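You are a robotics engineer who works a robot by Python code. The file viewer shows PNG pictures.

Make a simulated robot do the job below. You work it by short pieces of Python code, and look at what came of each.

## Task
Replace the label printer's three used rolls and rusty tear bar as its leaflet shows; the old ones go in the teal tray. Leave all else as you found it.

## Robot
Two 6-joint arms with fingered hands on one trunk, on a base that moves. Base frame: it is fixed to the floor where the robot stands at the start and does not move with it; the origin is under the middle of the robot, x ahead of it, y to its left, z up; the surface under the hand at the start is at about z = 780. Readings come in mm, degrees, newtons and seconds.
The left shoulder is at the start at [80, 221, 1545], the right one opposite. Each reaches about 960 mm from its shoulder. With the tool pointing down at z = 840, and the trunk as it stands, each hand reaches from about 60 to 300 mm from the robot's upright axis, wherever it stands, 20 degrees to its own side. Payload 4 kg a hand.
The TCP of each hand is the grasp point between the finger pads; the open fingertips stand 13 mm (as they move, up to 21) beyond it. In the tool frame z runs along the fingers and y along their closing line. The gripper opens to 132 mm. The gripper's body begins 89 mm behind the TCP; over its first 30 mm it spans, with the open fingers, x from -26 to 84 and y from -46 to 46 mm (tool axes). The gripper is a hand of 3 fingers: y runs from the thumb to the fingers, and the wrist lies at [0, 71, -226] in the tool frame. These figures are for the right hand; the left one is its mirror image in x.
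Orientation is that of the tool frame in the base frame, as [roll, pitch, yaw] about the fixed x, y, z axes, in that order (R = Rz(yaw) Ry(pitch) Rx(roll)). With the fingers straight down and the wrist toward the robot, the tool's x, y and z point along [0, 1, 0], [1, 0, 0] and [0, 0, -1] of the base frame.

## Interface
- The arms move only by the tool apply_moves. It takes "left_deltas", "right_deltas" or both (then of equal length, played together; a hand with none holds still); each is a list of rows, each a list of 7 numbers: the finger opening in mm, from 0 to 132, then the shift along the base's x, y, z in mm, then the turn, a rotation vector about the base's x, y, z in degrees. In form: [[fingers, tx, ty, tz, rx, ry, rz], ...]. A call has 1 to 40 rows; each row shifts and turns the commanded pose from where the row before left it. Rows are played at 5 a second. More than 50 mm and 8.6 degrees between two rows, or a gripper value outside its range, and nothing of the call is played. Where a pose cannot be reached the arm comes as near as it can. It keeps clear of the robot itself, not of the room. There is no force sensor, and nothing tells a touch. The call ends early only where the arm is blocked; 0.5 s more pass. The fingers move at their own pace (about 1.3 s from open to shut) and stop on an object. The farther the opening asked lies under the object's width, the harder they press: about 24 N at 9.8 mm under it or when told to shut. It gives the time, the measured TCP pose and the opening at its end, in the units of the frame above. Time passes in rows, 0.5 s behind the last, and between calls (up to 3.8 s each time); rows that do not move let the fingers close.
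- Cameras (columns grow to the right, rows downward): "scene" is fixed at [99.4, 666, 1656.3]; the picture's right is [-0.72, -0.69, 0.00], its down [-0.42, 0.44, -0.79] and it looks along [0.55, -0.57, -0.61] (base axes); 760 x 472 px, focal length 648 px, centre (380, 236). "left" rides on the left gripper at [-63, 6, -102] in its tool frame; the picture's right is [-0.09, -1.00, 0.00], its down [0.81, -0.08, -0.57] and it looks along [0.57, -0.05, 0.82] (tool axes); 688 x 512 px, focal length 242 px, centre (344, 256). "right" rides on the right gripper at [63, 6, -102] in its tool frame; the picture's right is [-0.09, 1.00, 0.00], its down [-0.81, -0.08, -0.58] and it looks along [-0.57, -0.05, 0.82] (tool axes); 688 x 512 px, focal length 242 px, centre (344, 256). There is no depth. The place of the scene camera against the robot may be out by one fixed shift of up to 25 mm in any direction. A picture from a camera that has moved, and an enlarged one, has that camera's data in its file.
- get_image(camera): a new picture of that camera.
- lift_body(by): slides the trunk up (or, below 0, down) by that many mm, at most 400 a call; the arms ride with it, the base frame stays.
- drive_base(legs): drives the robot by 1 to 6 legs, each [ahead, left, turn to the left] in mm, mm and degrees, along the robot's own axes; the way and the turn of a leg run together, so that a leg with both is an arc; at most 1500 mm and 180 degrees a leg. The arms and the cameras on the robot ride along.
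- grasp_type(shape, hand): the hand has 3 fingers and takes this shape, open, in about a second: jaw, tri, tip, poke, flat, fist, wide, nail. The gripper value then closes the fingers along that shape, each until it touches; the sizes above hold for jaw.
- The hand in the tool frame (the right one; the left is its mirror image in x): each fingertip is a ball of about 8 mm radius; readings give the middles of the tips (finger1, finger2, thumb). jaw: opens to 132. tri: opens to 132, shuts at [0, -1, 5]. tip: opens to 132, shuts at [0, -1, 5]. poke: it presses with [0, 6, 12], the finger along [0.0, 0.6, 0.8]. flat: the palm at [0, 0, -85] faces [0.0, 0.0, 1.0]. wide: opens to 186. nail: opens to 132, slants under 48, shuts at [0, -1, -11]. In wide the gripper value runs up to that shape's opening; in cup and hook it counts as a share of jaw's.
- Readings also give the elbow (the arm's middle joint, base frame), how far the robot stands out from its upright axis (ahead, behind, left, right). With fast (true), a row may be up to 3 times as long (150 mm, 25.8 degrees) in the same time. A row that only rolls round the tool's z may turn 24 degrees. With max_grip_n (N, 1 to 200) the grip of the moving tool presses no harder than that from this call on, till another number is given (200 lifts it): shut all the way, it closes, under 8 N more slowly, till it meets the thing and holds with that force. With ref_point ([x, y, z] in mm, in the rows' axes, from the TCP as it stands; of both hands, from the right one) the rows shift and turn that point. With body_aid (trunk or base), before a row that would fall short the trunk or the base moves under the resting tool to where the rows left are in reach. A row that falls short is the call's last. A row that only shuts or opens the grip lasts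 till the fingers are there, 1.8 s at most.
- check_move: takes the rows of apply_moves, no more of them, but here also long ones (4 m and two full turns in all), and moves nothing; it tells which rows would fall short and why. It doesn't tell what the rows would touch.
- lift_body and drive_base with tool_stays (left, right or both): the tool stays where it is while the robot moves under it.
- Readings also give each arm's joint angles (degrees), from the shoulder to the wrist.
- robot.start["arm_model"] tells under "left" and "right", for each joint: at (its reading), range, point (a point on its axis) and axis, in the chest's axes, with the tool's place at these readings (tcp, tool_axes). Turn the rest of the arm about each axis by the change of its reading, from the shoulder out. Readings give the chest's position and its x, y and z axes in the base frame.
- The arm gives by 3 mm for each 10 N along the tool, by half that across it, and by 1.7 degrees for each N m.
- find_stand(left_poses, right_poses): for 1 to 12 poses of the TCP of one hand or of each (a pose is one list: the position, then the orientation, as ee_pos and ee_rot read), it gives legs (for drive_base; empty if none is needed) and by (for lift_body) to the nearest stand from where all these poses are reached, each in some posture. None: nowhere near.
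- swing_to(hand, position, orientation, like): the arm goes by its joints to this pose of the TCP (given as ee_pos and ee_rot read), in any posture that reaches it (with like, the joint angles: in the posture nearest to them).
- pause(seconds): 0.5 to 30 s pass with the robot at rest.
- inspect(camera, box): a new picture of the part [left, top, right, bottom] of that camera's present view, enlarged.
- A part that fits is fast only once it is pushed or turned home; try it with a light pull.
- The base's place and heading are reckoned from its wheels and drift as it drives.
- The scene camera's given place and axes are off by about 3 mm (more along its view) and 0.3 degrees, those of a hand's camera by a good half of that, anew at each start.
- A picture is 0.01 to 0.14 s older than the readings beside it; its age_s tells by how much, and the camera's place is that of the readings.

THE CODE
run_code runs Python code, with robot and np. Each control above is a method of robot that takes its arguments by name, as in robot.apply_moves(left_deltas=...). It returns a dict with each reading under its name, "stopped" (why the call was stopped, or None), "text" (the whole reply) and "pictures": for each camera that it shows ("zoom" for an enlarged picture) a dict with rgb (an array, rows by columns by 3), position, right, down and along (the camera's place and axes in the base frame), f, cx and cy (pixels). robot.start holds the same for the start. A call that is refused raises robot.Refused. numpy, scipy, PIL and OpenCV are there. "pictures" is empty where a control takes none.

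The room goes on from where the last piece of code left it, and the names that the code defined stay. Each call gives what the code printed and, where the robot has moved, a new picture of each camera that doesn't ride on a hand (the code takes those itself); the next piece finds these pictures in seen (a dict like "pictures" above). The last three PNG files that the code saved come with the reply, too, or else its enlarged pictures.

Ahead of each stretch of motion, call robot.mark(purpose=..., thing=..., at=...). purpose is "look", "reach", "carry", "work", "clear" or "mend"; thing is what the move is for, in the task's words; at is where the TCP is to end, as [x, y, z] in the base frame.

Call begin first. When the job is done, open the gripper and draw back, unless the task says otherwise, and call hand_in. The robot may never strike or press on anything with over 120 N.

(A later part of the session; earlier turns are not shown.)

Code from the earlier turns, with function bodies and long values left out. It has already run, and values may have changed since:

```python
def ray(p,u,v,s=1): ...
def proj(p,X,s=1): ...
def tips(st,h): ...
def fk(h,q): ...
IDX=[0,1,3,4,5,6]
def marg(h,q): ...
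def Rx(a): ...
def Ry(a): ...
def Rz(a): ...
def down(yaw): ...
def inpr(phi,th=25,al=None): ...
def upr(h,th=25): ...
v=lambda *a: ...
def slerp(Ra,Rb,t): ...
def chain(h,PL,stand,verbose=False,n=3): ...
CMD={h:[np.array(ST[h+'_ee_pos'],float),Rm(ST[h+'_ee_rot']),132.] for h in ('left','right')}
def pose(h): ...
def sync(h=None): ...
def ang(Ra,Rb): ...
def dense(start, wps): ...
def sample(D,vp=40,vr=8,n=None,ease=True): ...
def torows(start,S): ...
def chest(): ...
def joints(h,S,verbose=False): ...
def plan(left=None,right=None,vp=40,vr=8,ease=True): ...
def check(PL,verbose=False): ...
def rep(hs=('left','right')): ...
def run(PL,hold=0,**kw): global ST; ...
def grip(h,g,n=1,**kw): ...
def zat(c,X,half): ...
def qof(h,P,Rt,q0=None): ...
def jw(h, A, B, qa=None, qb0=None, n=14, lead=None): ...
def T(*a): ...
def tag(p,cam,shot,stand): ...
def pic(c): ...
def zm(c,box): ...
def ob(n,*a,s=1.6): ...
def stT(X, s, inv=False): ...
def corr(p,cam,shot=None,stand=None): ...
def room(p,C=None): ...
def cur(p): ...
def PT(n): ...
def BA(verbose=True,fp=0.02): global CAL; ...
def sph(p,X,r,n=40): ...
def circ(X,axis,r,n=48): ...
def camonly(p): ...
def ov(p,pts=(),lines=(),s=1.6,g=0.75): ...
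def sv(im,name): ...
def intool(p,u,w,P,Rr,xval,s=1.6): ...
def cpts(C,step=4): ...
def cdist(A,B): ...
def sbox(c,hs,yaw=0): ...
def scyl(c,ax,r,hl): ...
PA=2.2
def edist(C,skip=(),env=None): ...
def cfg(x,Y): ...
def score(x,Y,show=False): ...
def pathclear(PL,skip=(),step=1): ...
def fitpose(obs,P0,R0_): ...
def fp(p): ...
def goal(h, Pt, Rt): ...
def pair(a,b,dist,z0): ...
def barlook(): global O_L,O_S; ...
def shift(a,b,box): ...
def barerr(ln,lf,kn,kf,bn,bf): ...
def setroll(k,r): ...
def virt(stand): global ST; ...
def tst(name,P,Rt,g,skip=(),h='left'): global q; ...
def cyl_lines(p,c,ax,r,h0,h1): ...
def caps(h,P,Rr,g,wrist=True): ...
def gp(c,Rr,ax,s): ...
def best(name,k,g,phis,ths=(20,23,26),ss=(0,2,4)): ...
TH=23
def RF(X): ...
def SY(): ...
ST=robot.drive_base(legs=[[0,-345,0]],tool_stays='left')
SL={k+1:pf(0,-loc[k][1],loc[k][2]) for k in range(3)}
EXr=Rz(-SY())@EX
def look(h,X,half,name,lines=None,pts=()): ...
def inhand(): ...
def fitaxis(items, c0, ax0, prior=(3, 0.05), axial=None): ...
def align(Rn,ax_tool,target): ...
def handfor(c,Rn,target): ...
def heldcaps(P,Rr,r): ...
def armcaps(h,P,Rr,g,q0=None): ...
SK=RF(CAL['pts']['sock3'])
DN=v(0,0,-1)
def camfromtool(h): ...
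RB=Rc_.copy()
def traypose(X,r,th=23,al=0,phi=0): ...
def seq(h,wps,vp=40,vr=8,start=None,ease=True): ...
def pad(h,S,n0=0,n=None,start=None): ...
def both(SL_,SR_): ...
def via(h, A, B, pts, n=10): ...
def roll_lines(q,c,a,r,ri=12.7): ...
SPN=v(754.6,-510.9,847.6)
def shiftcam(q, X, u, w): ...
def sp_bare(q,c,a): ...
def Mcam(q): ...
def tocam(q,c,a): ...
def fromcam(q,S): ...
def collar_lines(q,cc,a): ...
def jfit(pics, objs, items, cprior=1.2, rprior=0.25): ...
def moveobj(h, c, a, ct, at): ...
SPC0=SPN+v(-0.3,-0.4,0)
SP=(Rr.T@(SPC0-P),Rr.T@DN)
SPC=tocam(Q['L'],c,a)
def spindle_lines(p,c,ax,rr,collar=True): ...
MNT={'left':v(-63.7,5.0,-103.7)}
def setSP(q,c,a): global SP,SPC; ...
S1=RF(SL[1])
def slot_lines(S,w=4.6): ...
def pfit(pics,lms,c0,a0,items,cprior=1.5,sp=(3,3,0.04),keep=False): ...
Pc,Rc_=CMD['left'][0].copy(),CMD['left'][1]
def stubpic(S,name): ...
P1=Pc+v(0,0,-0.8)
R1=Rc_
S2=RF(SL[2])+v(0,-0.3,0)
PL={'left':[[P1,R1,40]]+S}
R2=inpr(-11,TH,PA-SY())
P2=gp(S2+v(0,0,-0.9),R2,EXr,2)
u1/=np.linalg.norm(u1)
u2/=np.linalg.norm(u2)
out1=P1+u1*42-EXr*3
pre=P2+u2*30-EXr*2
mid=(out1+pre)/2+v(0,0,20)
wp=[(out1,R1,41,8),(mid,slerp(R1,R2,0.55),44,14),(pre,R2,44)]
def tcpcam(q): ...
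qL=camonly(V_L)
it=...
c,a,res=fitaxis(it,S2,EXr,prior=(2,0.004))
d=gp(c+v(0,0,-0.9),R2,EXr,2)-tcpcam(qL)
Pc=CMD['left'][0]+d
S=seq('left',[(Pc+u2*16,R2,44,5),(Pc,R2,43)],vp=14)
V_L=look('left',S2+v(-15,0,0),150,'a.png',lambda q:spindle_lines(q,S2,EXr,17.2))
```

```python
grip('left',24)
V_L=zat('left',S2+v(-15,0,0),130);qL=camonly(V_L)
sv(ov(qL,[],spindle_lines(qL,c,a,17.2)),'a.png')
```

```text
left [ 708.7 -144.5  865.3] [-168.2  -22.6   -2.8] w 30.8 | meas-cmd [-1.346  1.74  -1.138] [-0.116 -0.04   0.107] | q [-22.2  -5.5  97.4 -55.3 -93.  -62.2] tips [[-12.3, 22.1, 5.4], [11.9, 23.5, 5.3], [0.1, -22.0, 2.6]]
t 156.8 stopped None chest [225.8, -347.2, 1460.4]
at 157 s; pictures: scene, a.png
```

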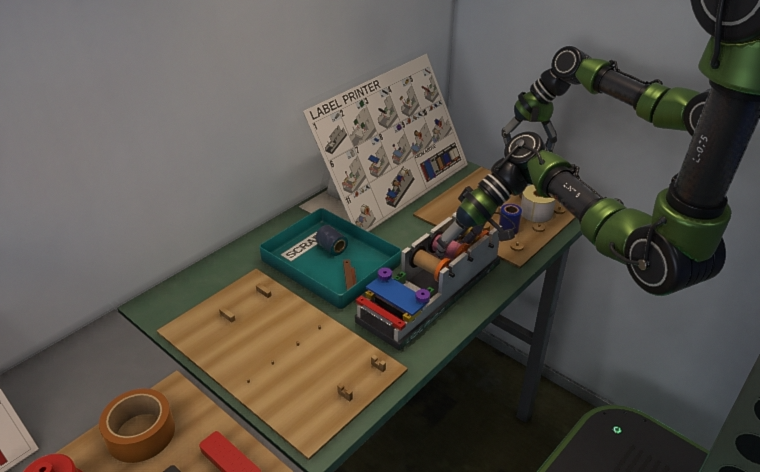

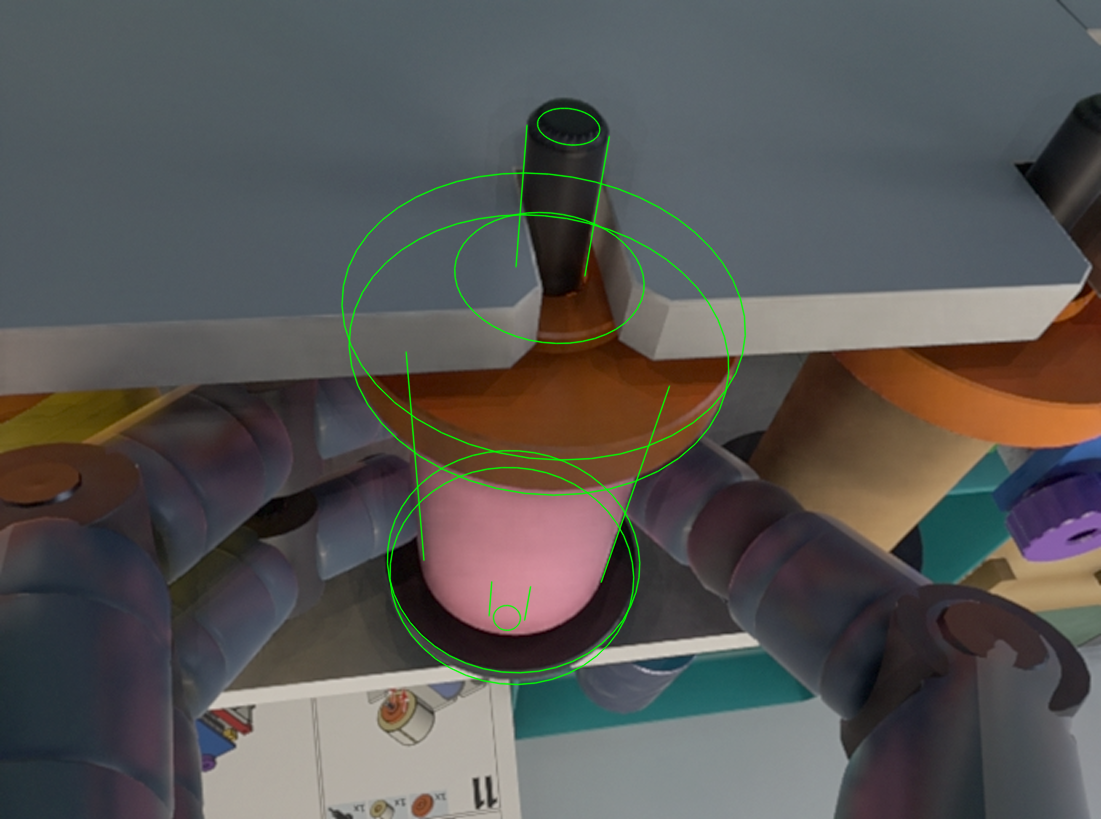

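```python
it=[(qL,569,120,'pt',-57.3,0),(qL,555,450,'circ',-36,24),(qL,555,489,'circ',-29.4,24),(qL,510,670,'circ',27,23.9),(qL,388,575,'circ',27,23.9),(qL,634,580,'circ',27,23.9),(qL,400,432,'circ',-29.4,24),(qL,700,445,'circ',-29.4,24)]
c,a,res=fitaxis(it,c,EXr,prior=(2,0.01));print(c-S2,a,res.round(1))
setSP(qL,c,a);HELD=[(17.2,True)];setroll(2,None)
SKc=v(754.3,-511.1,807.3)
Ph,Rh=handfor(SKc+v(0,0,57.3+9),upr(-45,23),DN)
P0,R0_=CMD['left'][0],CMD['left'][1]
up=P0+v(0,0,62)
W=via('left',(up,R0_,24),(Ph+v(0,3,32),Rh,24),[(722,-260,975),(745,-420,965)],n=12)
S=seq('left',[(P0+v(0,0,22),R0_,24)],vp=11,ease=False)
S+=seq('left',[(up,R0_,24,15)]+W+[(Ph,Rh,24)],vp=42,vr=8.4,start=S[-1])
PL={'left':S};check(PL);pathclear(PL,skip=('wallN','wallF'));pathclear({'left':S[4:-2]})
for s in S: print(s[0].round(0),end=' ')
```

```text
[ 0.234 -0.909 -0.663] [1.    0.025 0.006] [ 1.4  0.  -2.   1.1  0.4 -0.5 -2.1 -1.2  8.6]
SP (array([-0.132,  0.995,  0.555]), array([0.923, 0.005, 0.385]))
left 26 rows; min margin 12.2 end [-27.912   7.27   66.152  80.291 -56.798   6.283]
every row is in reach
left fingertips at the last pose, as now bent (base frame): [[775.0, -502.0, 882.0], [770.0, -494.0, 860.0], [739.0, -528.0, 872.0]]
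{'left': (8.3, 'sock3', 'stub', 25), 'arms': (np.float64(49.8), 'held', 'ball', 23)}
{'left': (29.0, 'white', 'stub', 19), 'arms': (np.float64(49.8), 'held', 'ball', 19)}
[ 710. -146.  877.] [ 710. -146.  888.] [ 710. -146.  909.] [ 711. -160.  935.] [ 713. -180.  945.] [ 715. -200.  954.] [ 717. -219.  962.] [ 719. -239.  969.] [ 722. -259.  974.] [ 725. -278.  978.] [ 727. -298.  981.] [ 730. -317.  983.] [ 733. -336.  983.] [ 736. -355.  981.] [ 739. -373.  979.] [ 741. -390.  975.] [ 743. -407.  970.] [ 745. -423.  963.] [ 747. -437.  956.] [ 748. -452.  948.] [ 750. -466.  938.] [ 751. -479.  929.] [ 752. -492.  919.] [ 753. -504.  909.] [ 753. -510.  886.] [ 753. -511.  874.]
at 157 s; pictures: scene
```

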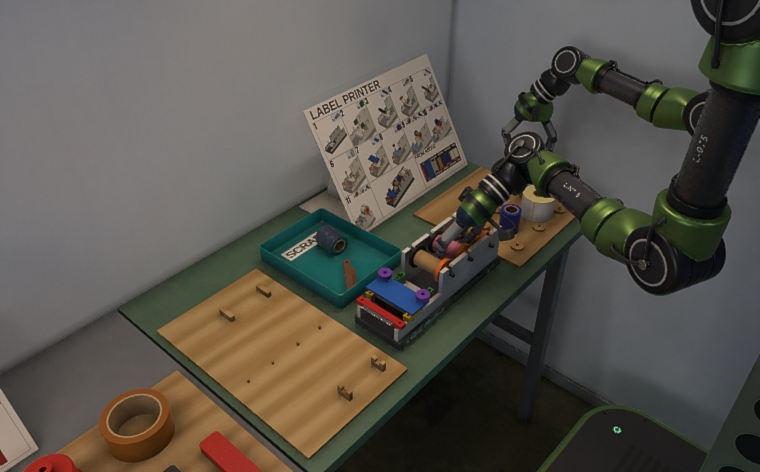

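```python
robot.mark(purpose='carry',thing='spindle with the used pink roll',at=list(map(float,Ph)))
run(PL)
V_L=zat('left',SKc+v(0,0,76),125);qL=camonly(V_L);c,a=fromcam(qL,SPC);print(c+a*57.3-SKc,a)
sv(ov(qL,[],spindle_lines(qL,c,a,17.2)),'a.png')
V_R=look('right',SKc+v(0,0,50),115,'b.png',lambda q:spindle_lines(q,c,a,17.2)+[circ(SKc,DN,5)])
V_R2=zat('right',SKc+v(0,0,6),32);sv(ov(V_R2,g=0.5),'c.png')
```

```text
left [ 753.1 -509.1  872.8] [-179.9   67.2  135.1] w 29.5 | meas-cmd [-0.099  2.305 -0.897] [ 0.28  -0.052  0.008] | q [-28.    6.4  67.8  79.5 -56.7   7.1] tips [[-12.3, 22.1, 5.4], [12.0, 22.7, 4.9], [0.3, -21.9, 3.8]]
t 162.5 stopped None chest [226.3, -349.2, 1459.9]
[-0.884  1.323  9.517] [ 0.001  0.003 -1.   ]
at 163 s; pictures: scene, a.png, b.png, c.png
```

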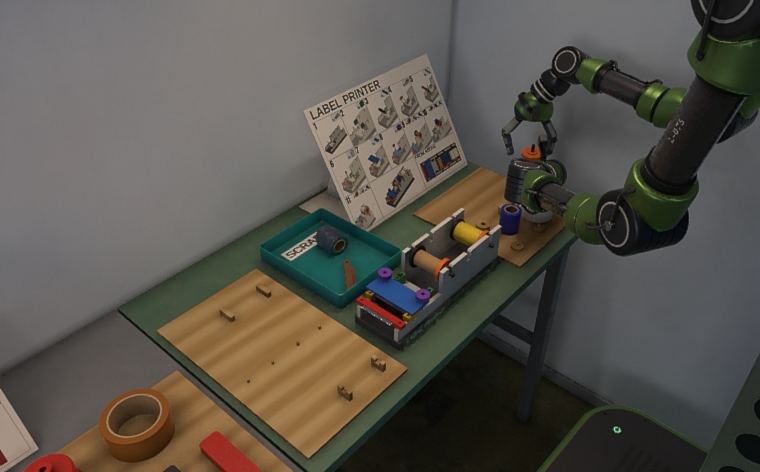

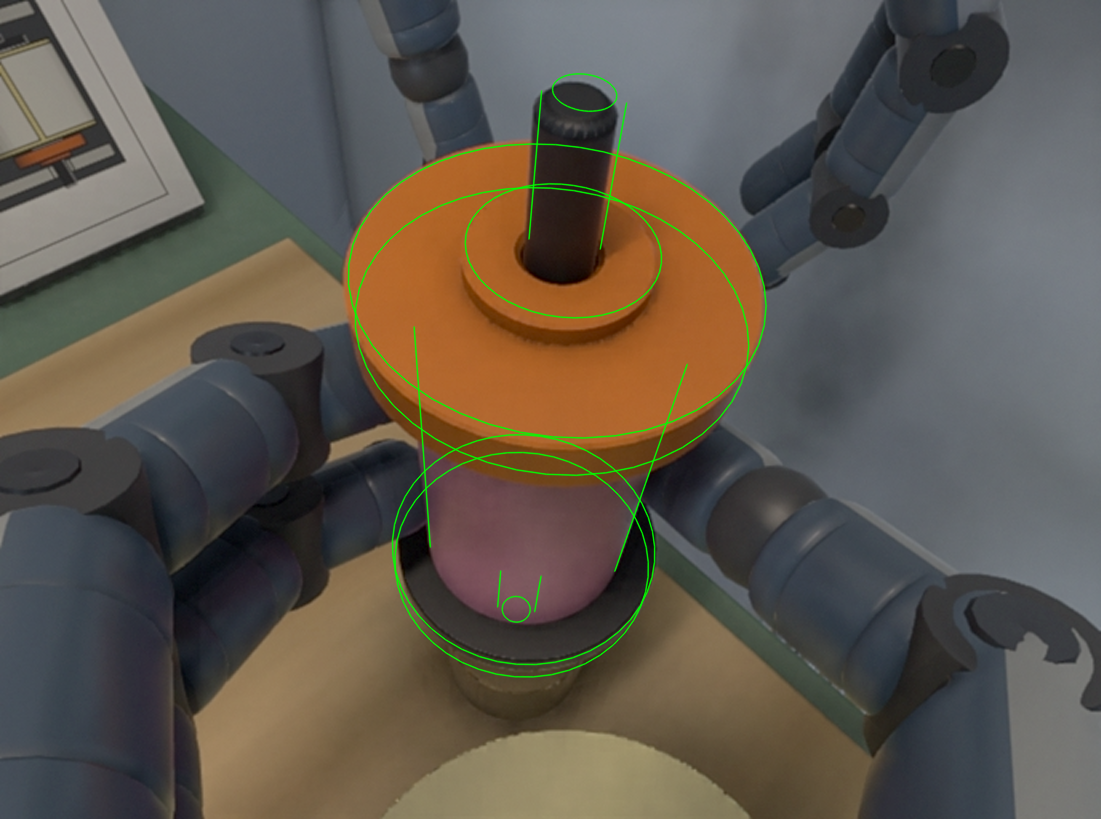

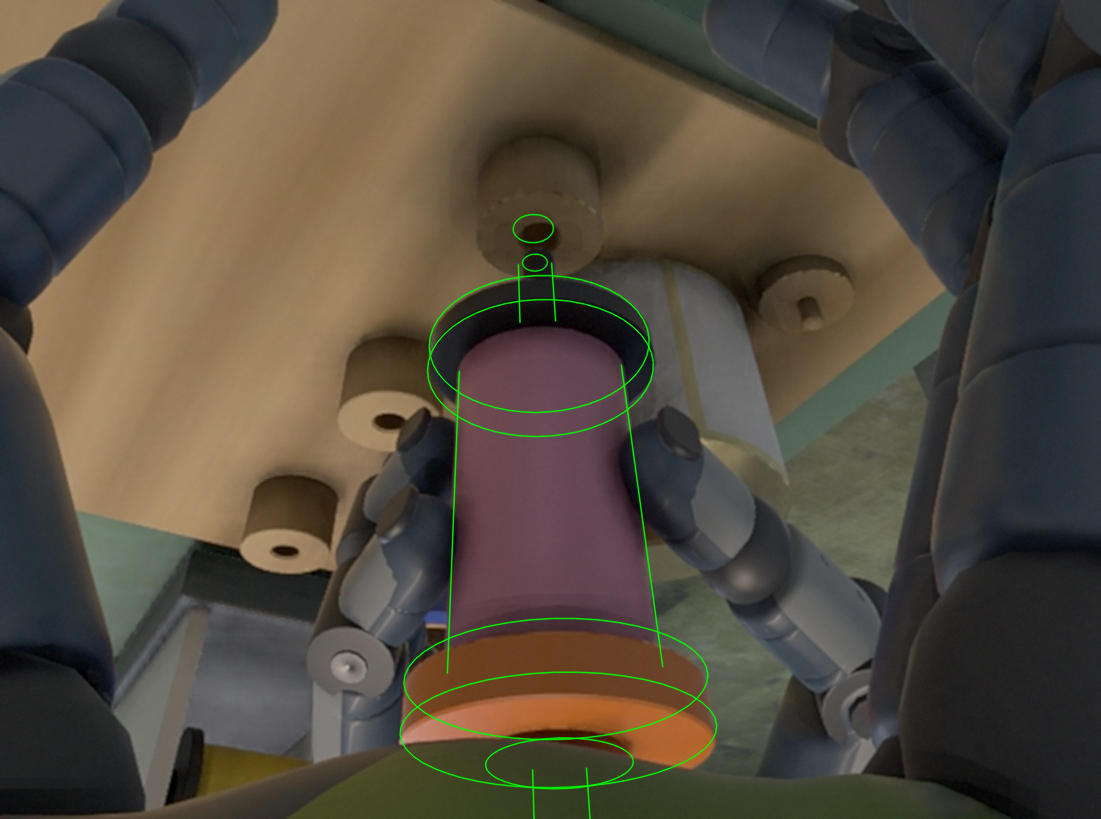

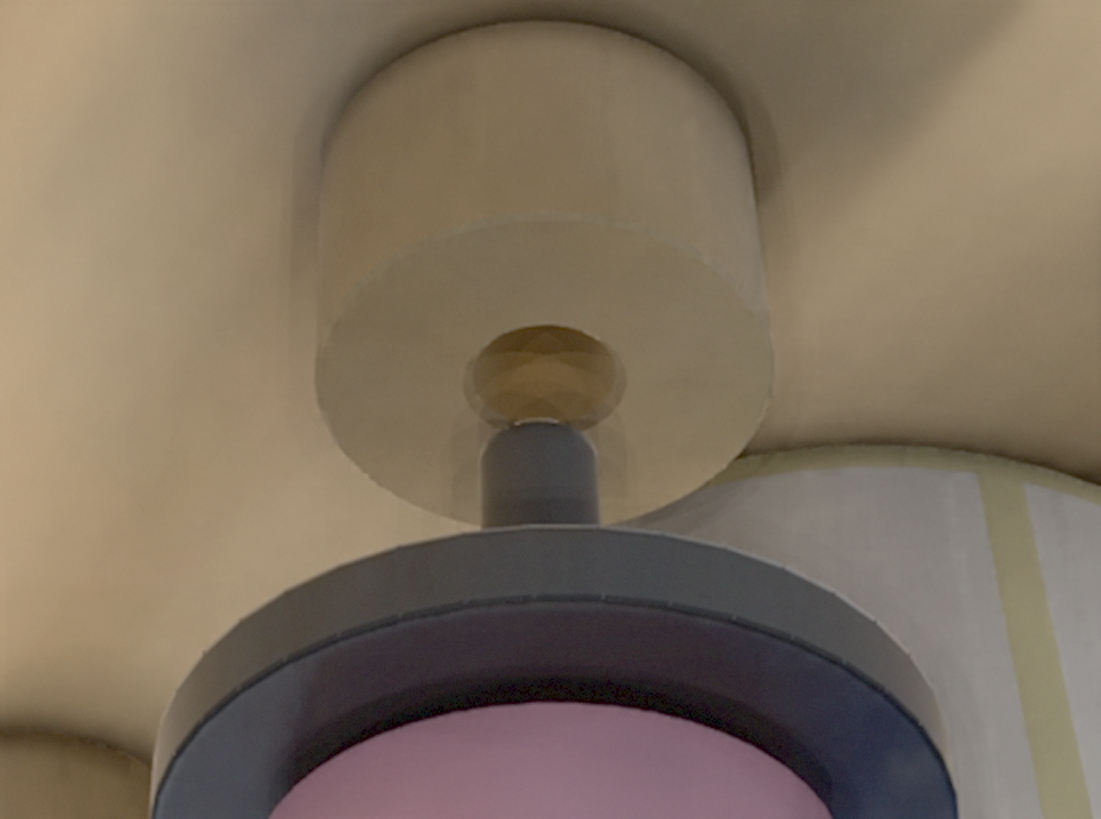

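```python
def jfit2(pics,objs,items,same={},**kw):
    # pictures listed in same share one camera: convert their picks into that picture
    it=[]
    for n,k,u,w,kind,h,r in items:
        if n in same:
            q=pics[n];m=pics[same[n]];x=(u+0.5)/1.6-0.5;y=(w+0.5)/1.6-0.5
            o,d=ray(q,u,w,1.6);dc=Mcam(q).T@d;X=m['position']+Mcam(m)@dc*100;u,w=proj(m,X,1.6);n=same[n]
        it.append((n,k,u,w,kind,h,r))
    return jfit({n:q for n,q in pics.items() if n not in same},objs,it,**kw)
pics={'L':camonly(V_L),'R2':camonly(V_R2),'R':camonly(V_R)}
it=[('L',0,577,101,'pt',-57.3,0),('L',0,344,280,'circ',-36,24),('L',0,767,305,'circ',-36,24),('L',0,570,449,'circ',-36,24),('L',0,535,141,'circ',-36.5,23.6),('L',0,560,486,'circ',-29.4,24),('L',0,527,656,'circ',27,23.9),('L',0,398,555,'circ',27,23.9),('L',0,653,560,'circ',27,23.9),
('L',1,520,693,'circ',0,15.5),('L',1,515,718,'circ',20,15.5),('L',1,450,665,'sil',0,15.5),('L',1,582,668,'sil',0,15.5),
('R',0,558,631,'circ',-29.4,24),('R',0,560,693,'circ',-36,24),('R',0,401,735,'circ',-36,24),('R',0,716,735,'circ',-36,24),
('R2',1,547,376,'pt',0,0),('R2',1,550,217,'circ',0,15.5),('R2',1,315,380,'circ',0,15.5),('R2',1,775,370,'circ',0,15.5),('R2',1,545,21,'circ',20,15.5),('R2',0,540,422,'circ',56.8,3.5),('R2',0,482,490,'sil',52,4),('R2',0,598,490,'sil',52,4),('R2',0,555,525,'circ',32.6,23.9),('R2',0,555,597,'circ',27,23.9)]
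O_,Q=jfit2(pics,[(c,a,3,3,0.05),(SKc,DN,0.5,0.5,0.002)],it,same={'R':'R2'})
(c,a),(sk,_)=O_;print('tip-socket',c+a*57.3-sk,a,'sk',sk-SKc)
```

```text
res [ -0.   0.   0.   2.  -1.  -1.   2.  -2.   1.  -5.   1.  -2.   3.   2.   5. -19.  -0.  -1.  -1.   3.  -0.   7.   4.  -2.  -1.  -5.  -1.  -1.  11.] cam shifts [ 1.6  0.1 -0.8  1.9 -0.3 -1.2]
tip-socket [ 2.079 -1.464  8.406] [ 0.015 -0.036 -0.999] sk [-0.514  0.122  0.354]
at 163 s; pictures: none, as the robot has not moved
```

```python
it2=[]
for n,k,u,w,kind,h,r in it:
    if n=='R': h={-29.4:-29,-36:-36.5}[h]
    if n=='R2' and h==27: h=27.8
    if k==1 and h==20: h=20.6
    it2.append((n,k,u,w,kind,h,r))
O_,Q=jfit2(pics,[(c,a,3,3,0.05),(SKc,DN,0.5,0.5,0.002)],it2,same={'R':'R2'})
(c,a),(sk,_)=O_;print('tip-socket',c+a*57.3-sk,a,'sk',sk-SKc)
setSP(Q['L'],c,a)
Pc,Rc_=moveobj('left',c,a,sk+v(0,0,57.3+1.5),DN);print(Pc-CMD['left'][0])
robot.mark(purpose='carry',thing='spindle with the used pink roll',at=list(map(float,Pc)))
run({'left':seq('left',[(Pc,Rc_,24)],vp=5,vr=2)})
V_R2=zat('right',SKc+v(0,0,6),32);sv(ov(V_R2,g=0.5),'c.png')
V_L=zat('left',SKc+v(0,0,70),125);qL=camonly(V_L);c,a=fromcam(qL,SPC);print(c+a*57.3-SKc,a)
sv(ov(qL,[],spindle_lines(qL,c,a,17.2)+[circ(SKc+v(0,0,-20.6),DN,15.5)]),'a.png')
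```

```text
res [-1.  0.  0.  2. -0. -1.  2. -2.  1. -5.  1. -3.  4.  1. -3.  1.  2.  1. -1.  3. -0.  7.  4. -8.  0. -4. -2. -0. -0.] cam shifts [ 1.7  0.1 -0.8  1.9 -0.2 -1.5]
tip-socket [ 2.025 -1.447  8.39 ] [ 0.013 -0.036 -0.999] sk [-0.429  0.062  0.342]
SP (array([-0.46 ,  0.484,  1.044]), array([ 0.908, -0.015,  0.42 ]))
[-1.262 -0.599 -6.773]
left [ 752.6 -510.4  867. ] [178.6  65.6 133.7] w 29.5 | meas-cmd [0.663 1.604 0.076] [-0.219 -0.131 -0.02 ] | q [-28.5   6.5  67.6  77.6 -56.2   8.9] tips [[-12.3, 22.1, 5.4], [12.0, 22.7, 4.9], [0.3, -21.9, 3.8]]
t 163.3 stopped None chest [226.0, -349.3, 1459.9]
[-2.746 -0.212  2.376] [-0.002 -0.008 -1.   ]
at 163 s; pictures: scene, c.png, a.png
```

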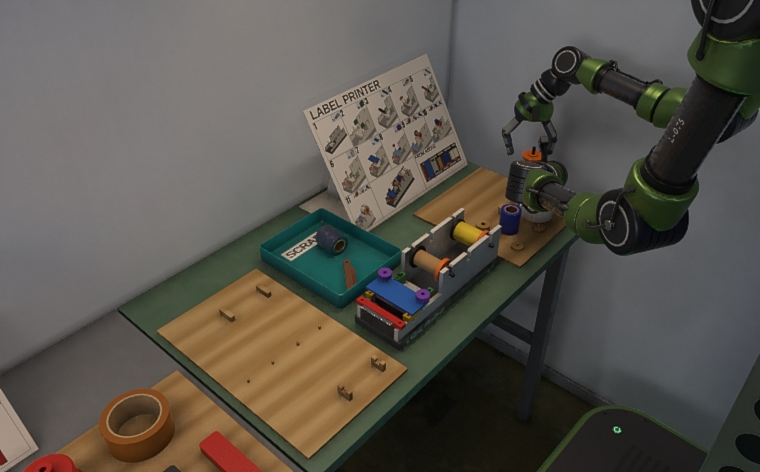

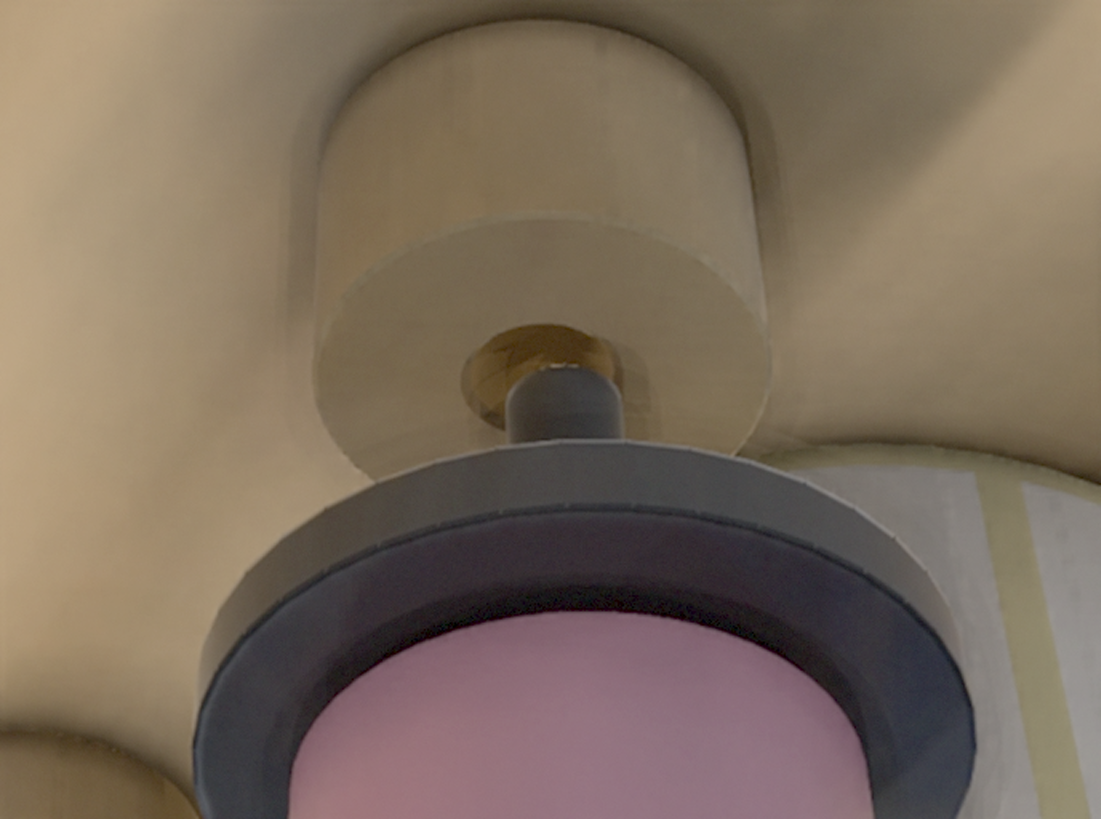

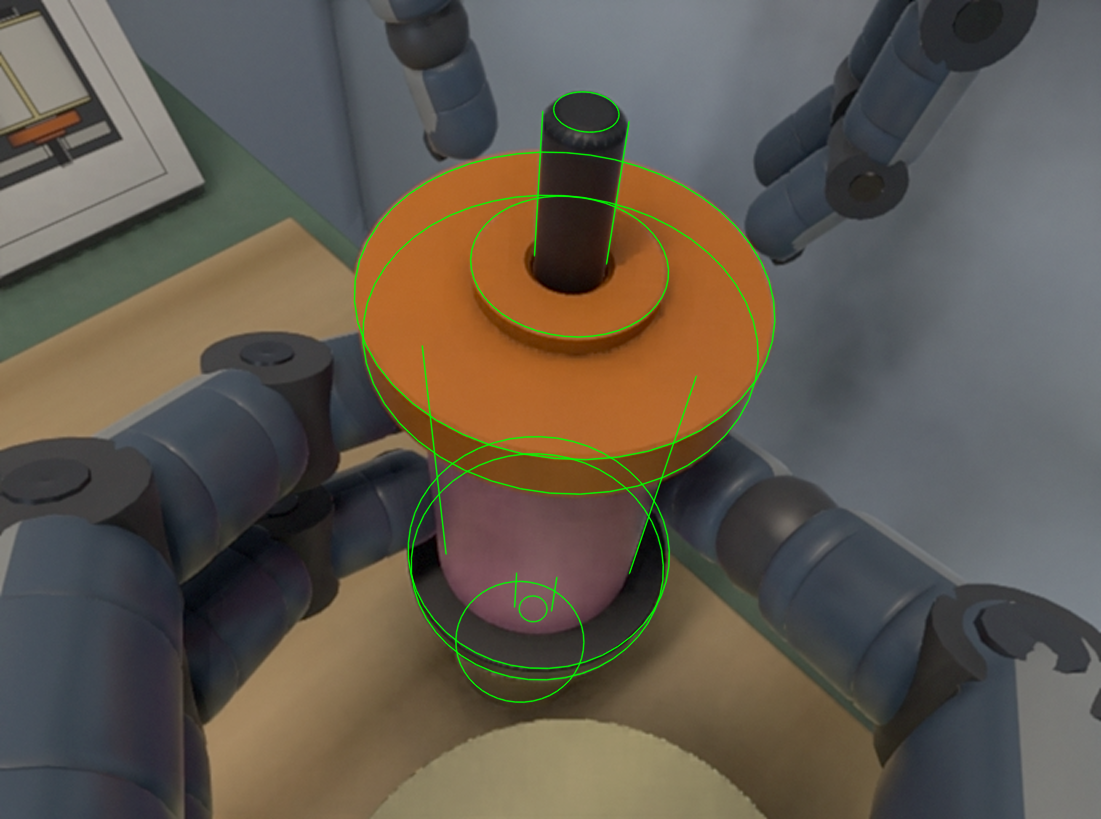

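```python
Pc=CMD['left'][0]+v(1.3,0.8,0);Rc_=CMD['left'][1]
S=[[Pc+v(0,0,-z),Rc_,24] for z in (1,5,11,17,19.8)]
robot.mark(purpose='carry',thing='spindle with the used pink roll',at=list(map(float,S[-1][0])))
run({'left':S})
V_L=zat('left',SKc+v(0,0,50),125);qL=camonly(V_L);c,a=fromcam(qL,SPC);print(c-SKc,a)
sv(ov(qL,[],spindle_lines(qL,c,a,17.2)),'a.png')
V_R=look('right',SK+v(0,0,25),75,'b.png',lambda q:spindle_lines(q,SPC0,DN,17.2))
```

```text
left [ 752.7 -511.2  846.7] [178.6  65.6 133.7] w 29.5 | meas-cmd [-0.537  0.004 -0.424] [-0.219 -0.131 -0.02 ] | q [-28.4   8.4  61.4  80.5 -55.4   3.7] tips [[-12.3, 22.1, 5.4], [12.0, 22.7, 4.9], [0.3, -21.9, 3.8]]
t 164.7 stopped None chest [226.1, -349.3, 1459.9]
[ 0.076 -1.509 39.643] [-0.   -0.01 -1.  ]
at 165 s; pictures: scene, a.png, b.png
```

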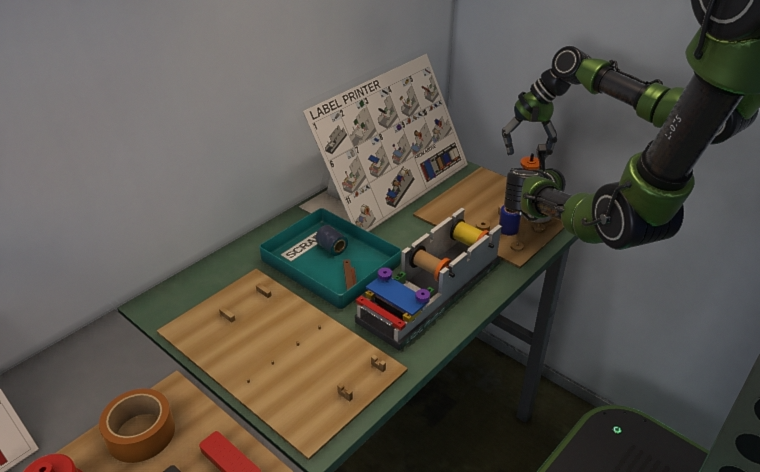

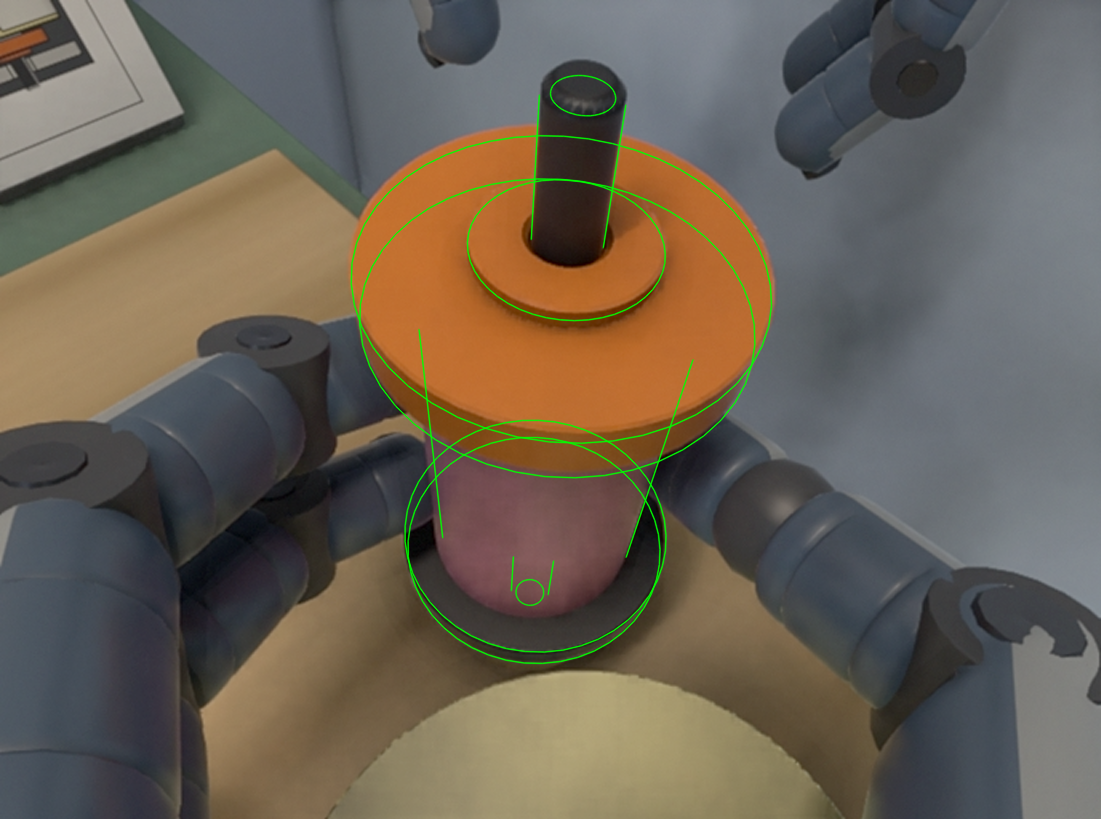

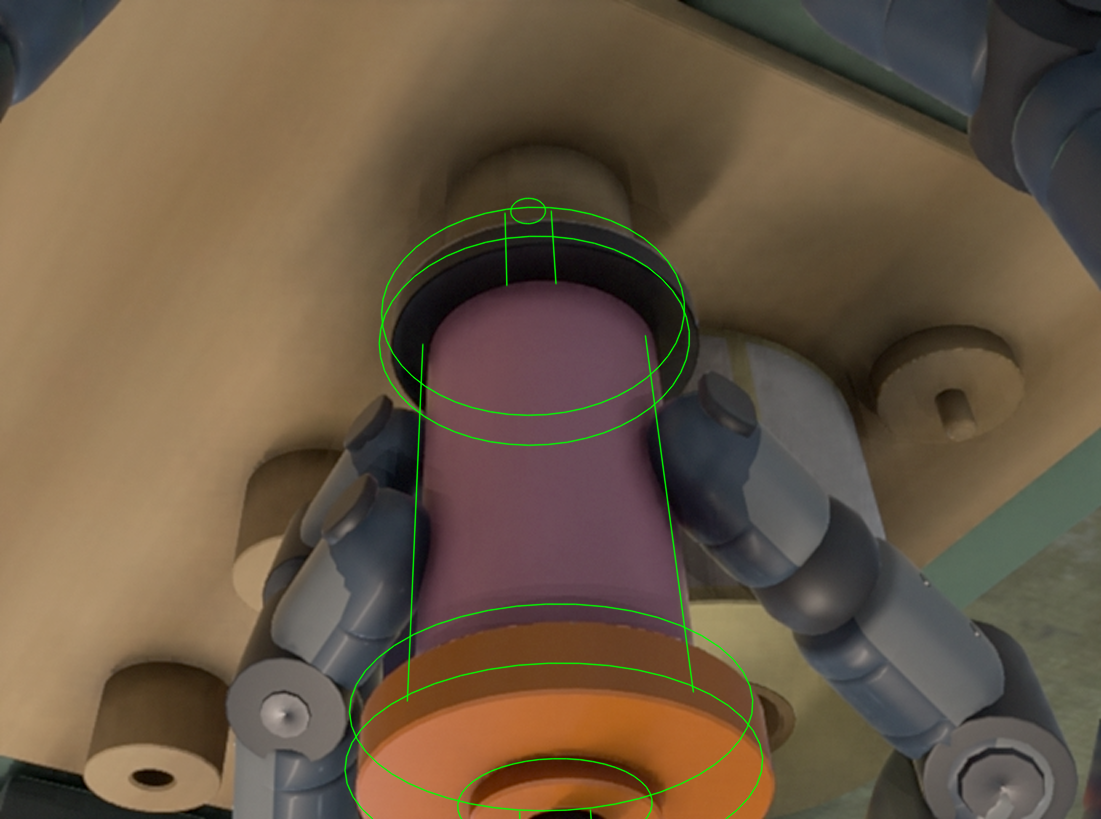

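```python
Pc=v(755.6,-511.1,885.0);mid=Pc+RB[:,0]*45+v(0,0,8)
PL=plan(right=[(mid,RB,62,20),(Pc+v(0,0,8),RB,60,6),(Pc,RB,58)],vp=24);check(PL);pathclear(PL)
robot.mark(purpose='reach',thing='orange collar of the spindle',at=list(map(float,Pc)))
run(PL)
W_L=look('left',SPN+v(0,0,33),130,'a.png')
W_R=look('right',SPN+v(0,0,33),110,'b.png')
print(tips(ST,'right')-SPN)
```

```text
right 7 rows; min margin 26.6 end [ -2.589   2.359  97.851  21.893 -66.525 145.111]
every row is in reach
right fingertips at the last pose, as now bent (base frame): [[731.0, -543.0, 881.0], [717.0, -523.0, 880.0], [788.0, -489.0, 882.0]]
{'right': (34.7, 'white', 'fb_dist', 6), 'arms': (np.float64(2.1), 'fb_dip', 'th_dist', 6)}
right [ 757.9 -509.3  886.5] [179.8   0.1 -54.9] w 57.8 | meas-cmd [2.3 1.8 1.5] [-0.033  0.221  0.2  ] | q [ -2.5   2.2  98.4  22.1 -67.  145. ] tips [[12.4, 36.7, 4.6], [-11.3, 36.1, 6.6], [-0.4, -37.8, 3.6]]
t 166.6 stopped None chest [224.6, -347.9, 1459.9]
[[-19.613 -29.65   34.406]
 [-32.758  -9.916  32.446]
 [ 33.982  23.66   35.169]]
at 167 s; pictures: scene, a.png, b.png
```

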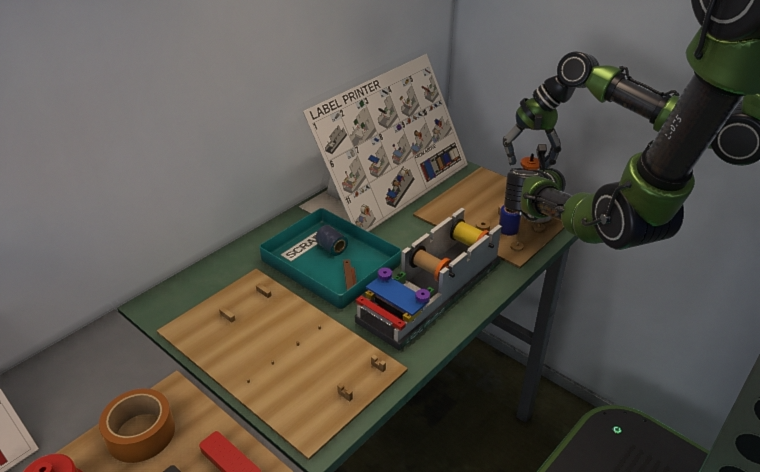

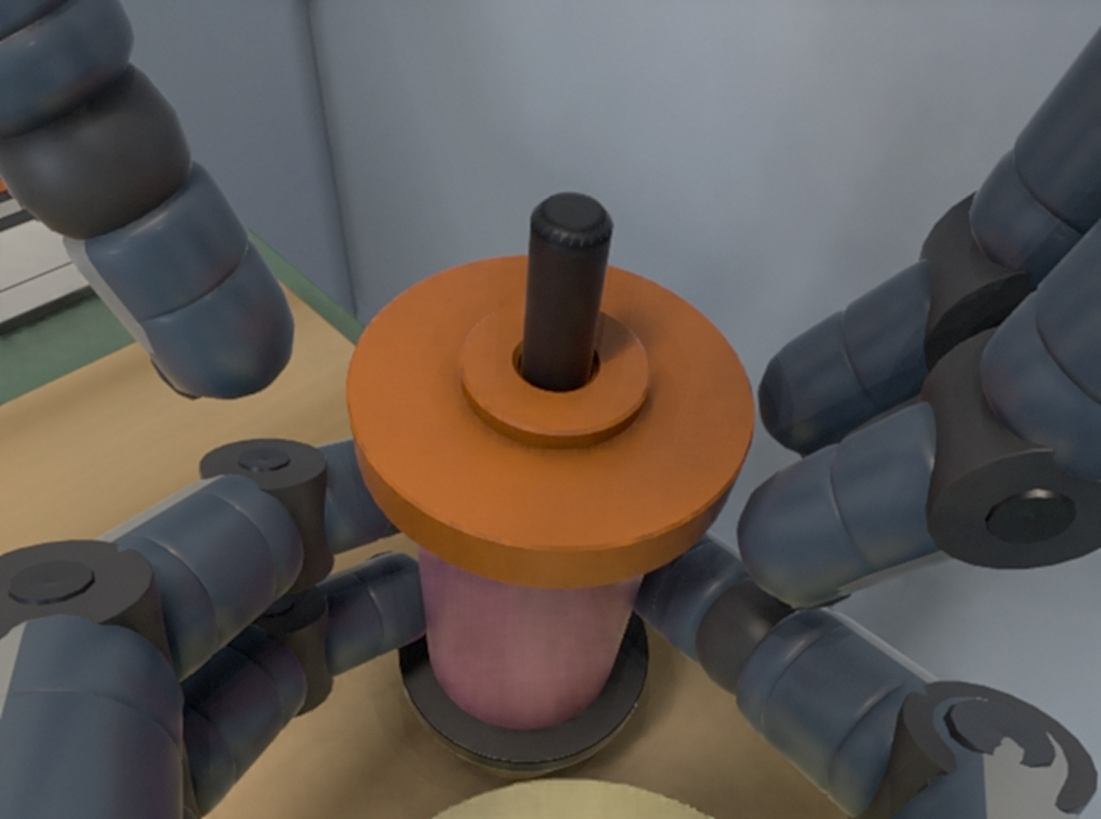

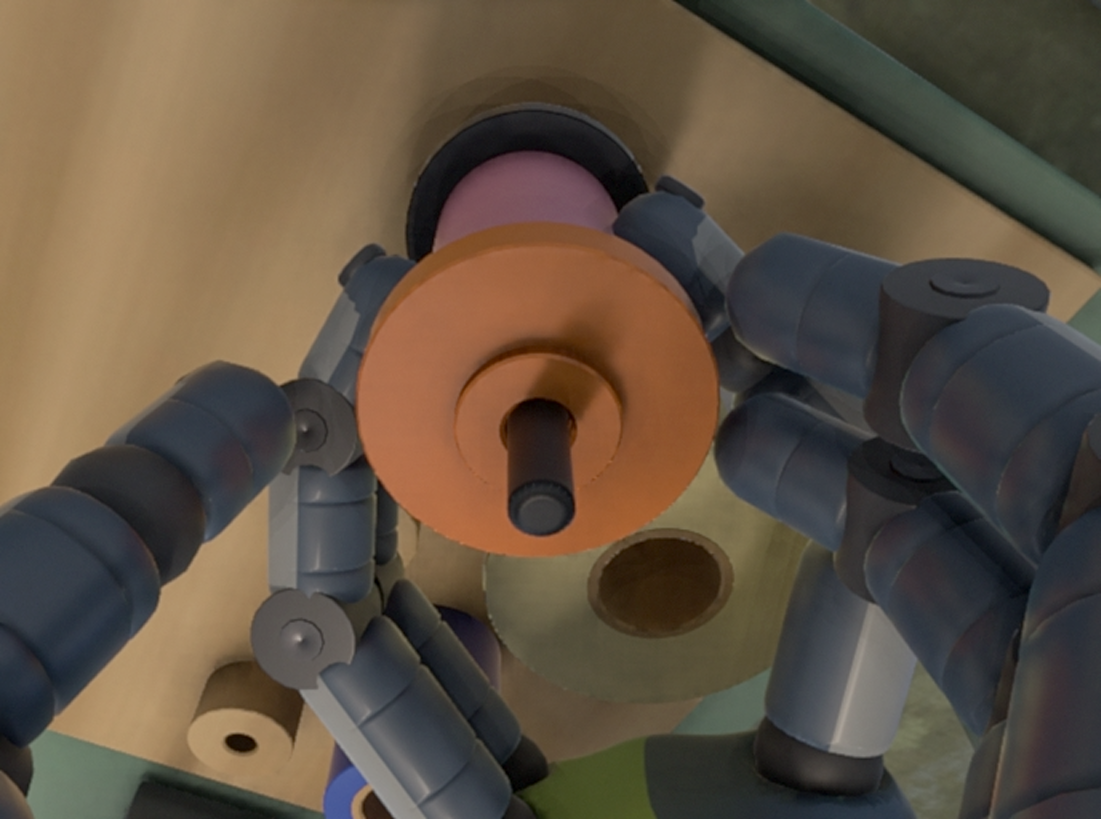

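```python
Pc=CMD['right'][0]+RB[:,1]*1.5+v(0,0,-0.3)
robot.mark(purpose='work',thing='orange collar off the spindle',at=list(map(float,Pc+v(0,0,14))))
run({'right':[[Pc,RB,52],[Pc,RB,30]]+[[Pc+v(0,0,z),RB,30] for z in (2,5,8,11,14)]})
COL_HOME=Pc.copy()
W_L=look('left',SPN+v(0,0,33),130,'b.png')
W_R2=look('right',SPN+v(0,0,47),90,'c.png')
```

```text
right [ 755.2 -511.9  899.8] [179.9   0.1 -54.9] w 41.9 | meas-cmd [0.83  0.058 1.1  ] [0.025 0.139 0.2  ] | q [ -2.1   2.  101.1  22.  -69.3 145.6] tips [[12.5, 29.0, 5.0], [-11.5, 29.3, 5.0], [-0.2, -27.2, 3.4]]
t 169.3 stopped None chest [224.5, -347.8, 1459.9]
at 169 s; pictures: scene, b.png, c.png
```

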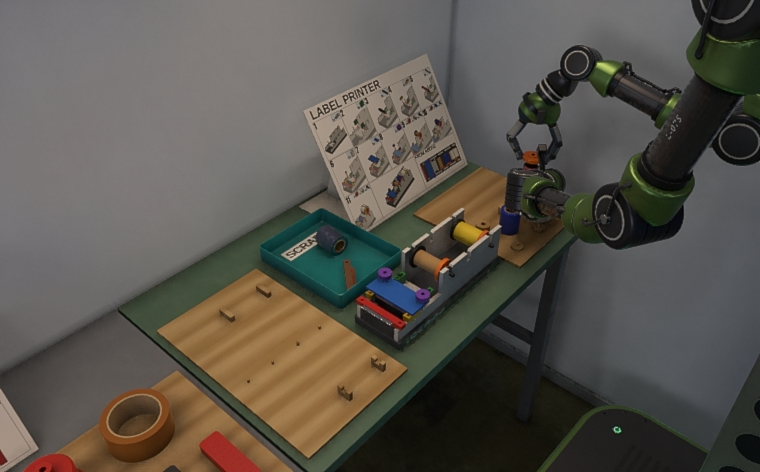

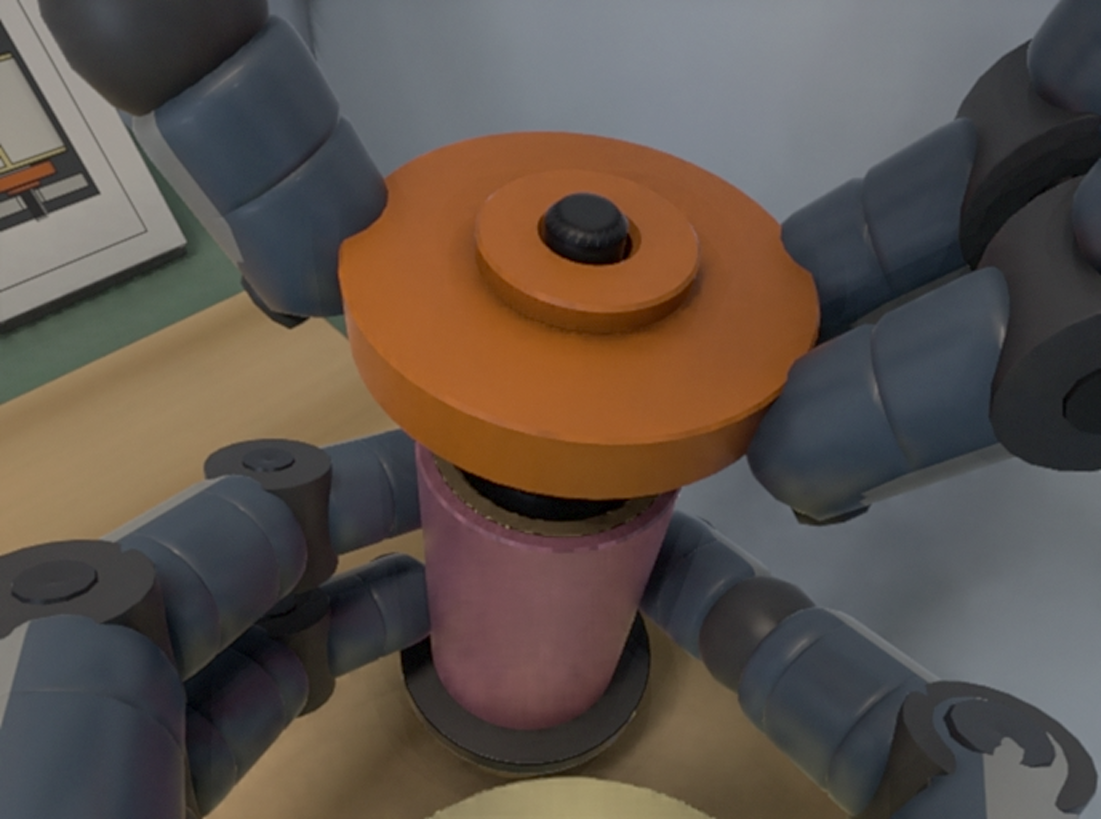

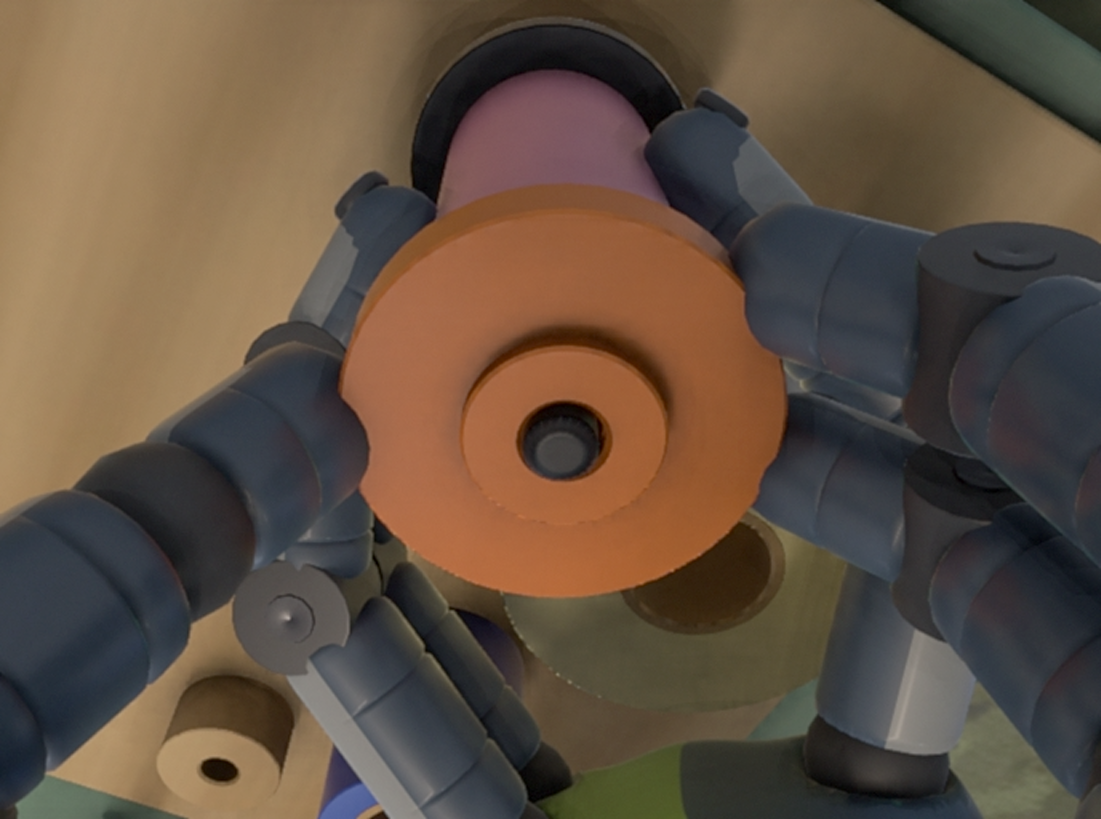

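```python
pics={'L':camonly(W_L),'R':camonly(W_R2)}
it=[('R',0,339,390,'circ',-3.3,24),('R',0,787,410,'circ',-3.3,24),('R',0,570,597,'circ',-3.3,24),('R',0,565,184,'circ',3.75,24),('R',0,564,439,'pt',-6.75,0),('R',0,462,435,'circ',-6.75,11),('R',0,667,435,'circ',-6.75,11),('R',0,565,348,'circ',-6.75,11),
('R',1,561,452,'pt',-57.3,0),('R',1,550,25,'circ',27.8,23.9),('R',1,411,160,'circ',27.8,23.9),('R',1,660,75,'circ',27.8,23.9),
('L',0,338,268,'circ',-3.3,24),('L',0,820,315,'circ',-3.3,24),('L',0,590,445,'circ',-3.3,24),('L',0,555,131,'circ',-3.75,23.6),('L',0,590,499,'circ',3.3,24),('L',0,590,239,'pt',-6.75,0),
('L',1,587,210,'pt',-57.3,0),('L',1,525,764,'circ',27.4,23.9),('L',1,401,660,'circ',27.4,23.9),('L',1,651,665,'circ',27.4,23.9)]
O_,Q=jfit(pics,[(SPN+v(0,0,46),DN,3,3,0.1),(SPN,DN,1.5,0.7,0.03)],it)
(cc_,ca),(sc,sa)=O_;print('collar',cc_-SPN,ca);print('spindle',sc-SPN,sa,'tip',sc-sa*57.3-SPN)
COC=tocam(Q['R'],cc_,ca);MNT['right']=v(60.4,7.25,-100.1);Mt=pose('right')[1].T@Mcam(Q['R']);print('collar in tool',MNT['right']+Mt@COC[0],Mt@COC[1])
HELD=[(17.2,False)]
SP=(SP[0]+SP[1]*0.3,SP[1])
for X,al,phi in (((940,6),-8,0),((940,8),-12,-4),((935,8),-12,0),((935,4),-12,3)):
    HELD=[(21,False)];Pt,Rt=traypose(X,17.2,23,al,phi);Cs,q,m=armcaps('left',Pt,Rt,30,np.array([0,30,0,40,-50,-60,-50.]));Cs=[c_ for c_ in Cs if c_[0]!='held']
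    print(X,al,phi,q[IDX].round(0),round(m,1),edist(Cs))
HELD=[(17.2,False)]
p=zat('scene',v(920,-25,790),55);q=room(p);sv(ov(q,[],[circ(v(951-27.5,-57,805),v(1,-0.09,0),23)]),'a.png')
```

```text
res [ 1.  1.  1. -0.  1.  2. -2. -2. -1. -1. -0.  1. -1. -2. -0.  0. -2.  2.  1. -0. -4.  1.  0.  1. -2. -1.] cam shifts [ 0.1  0.6 -0.7  1.   0.  -0.3]
collar [-1.719 -1.484 48.499] [ 0.016  0.021 -1.   ]
spindle [-1.2  -0.92  0.19] [ 0.002  0.009 -1.   ] tip [-1.299 -1.463 57.487]
collar in tool [-1.486  2.402  4.868] [-0.006 -0.027  1.   ]
(940, 6) -8 0 [  7.  37.  29. -50. -45. -67.] 26.9 [(-6.9, 'old1', 'fa_dip'), (3.6, 'table', 'fb_dist'), (8.0, 'trayL', 'th_mid')]
(940, 8) -12 -4 [  7.  35.  31. -54. -43. -67.] 29.1 [(-7.1, 'old1', 'fa_dip'), (1.7, 'table', 'fb_dist'), (8.6, 'trayL', 'th_mid')]
(935, 8) -12 0 [  8.  34.  34. -47. -43. -74.] 32.3 [(-4.9, 'old1', 'fa_dip'), (3.6, 'table', 'fb_dist'), (5.8, 'trayL', 'th_mid')]
(935, 4) -12 3 [  9.  34.  34. -42. -43. -77.] 32.0 [(-6.8, 'old1', 'fa_dip'), (5.0, 'table', 'fb_dist'), (7.5, 'trayL', 'th_mid')]
at 169 s; pictures: a.png
```

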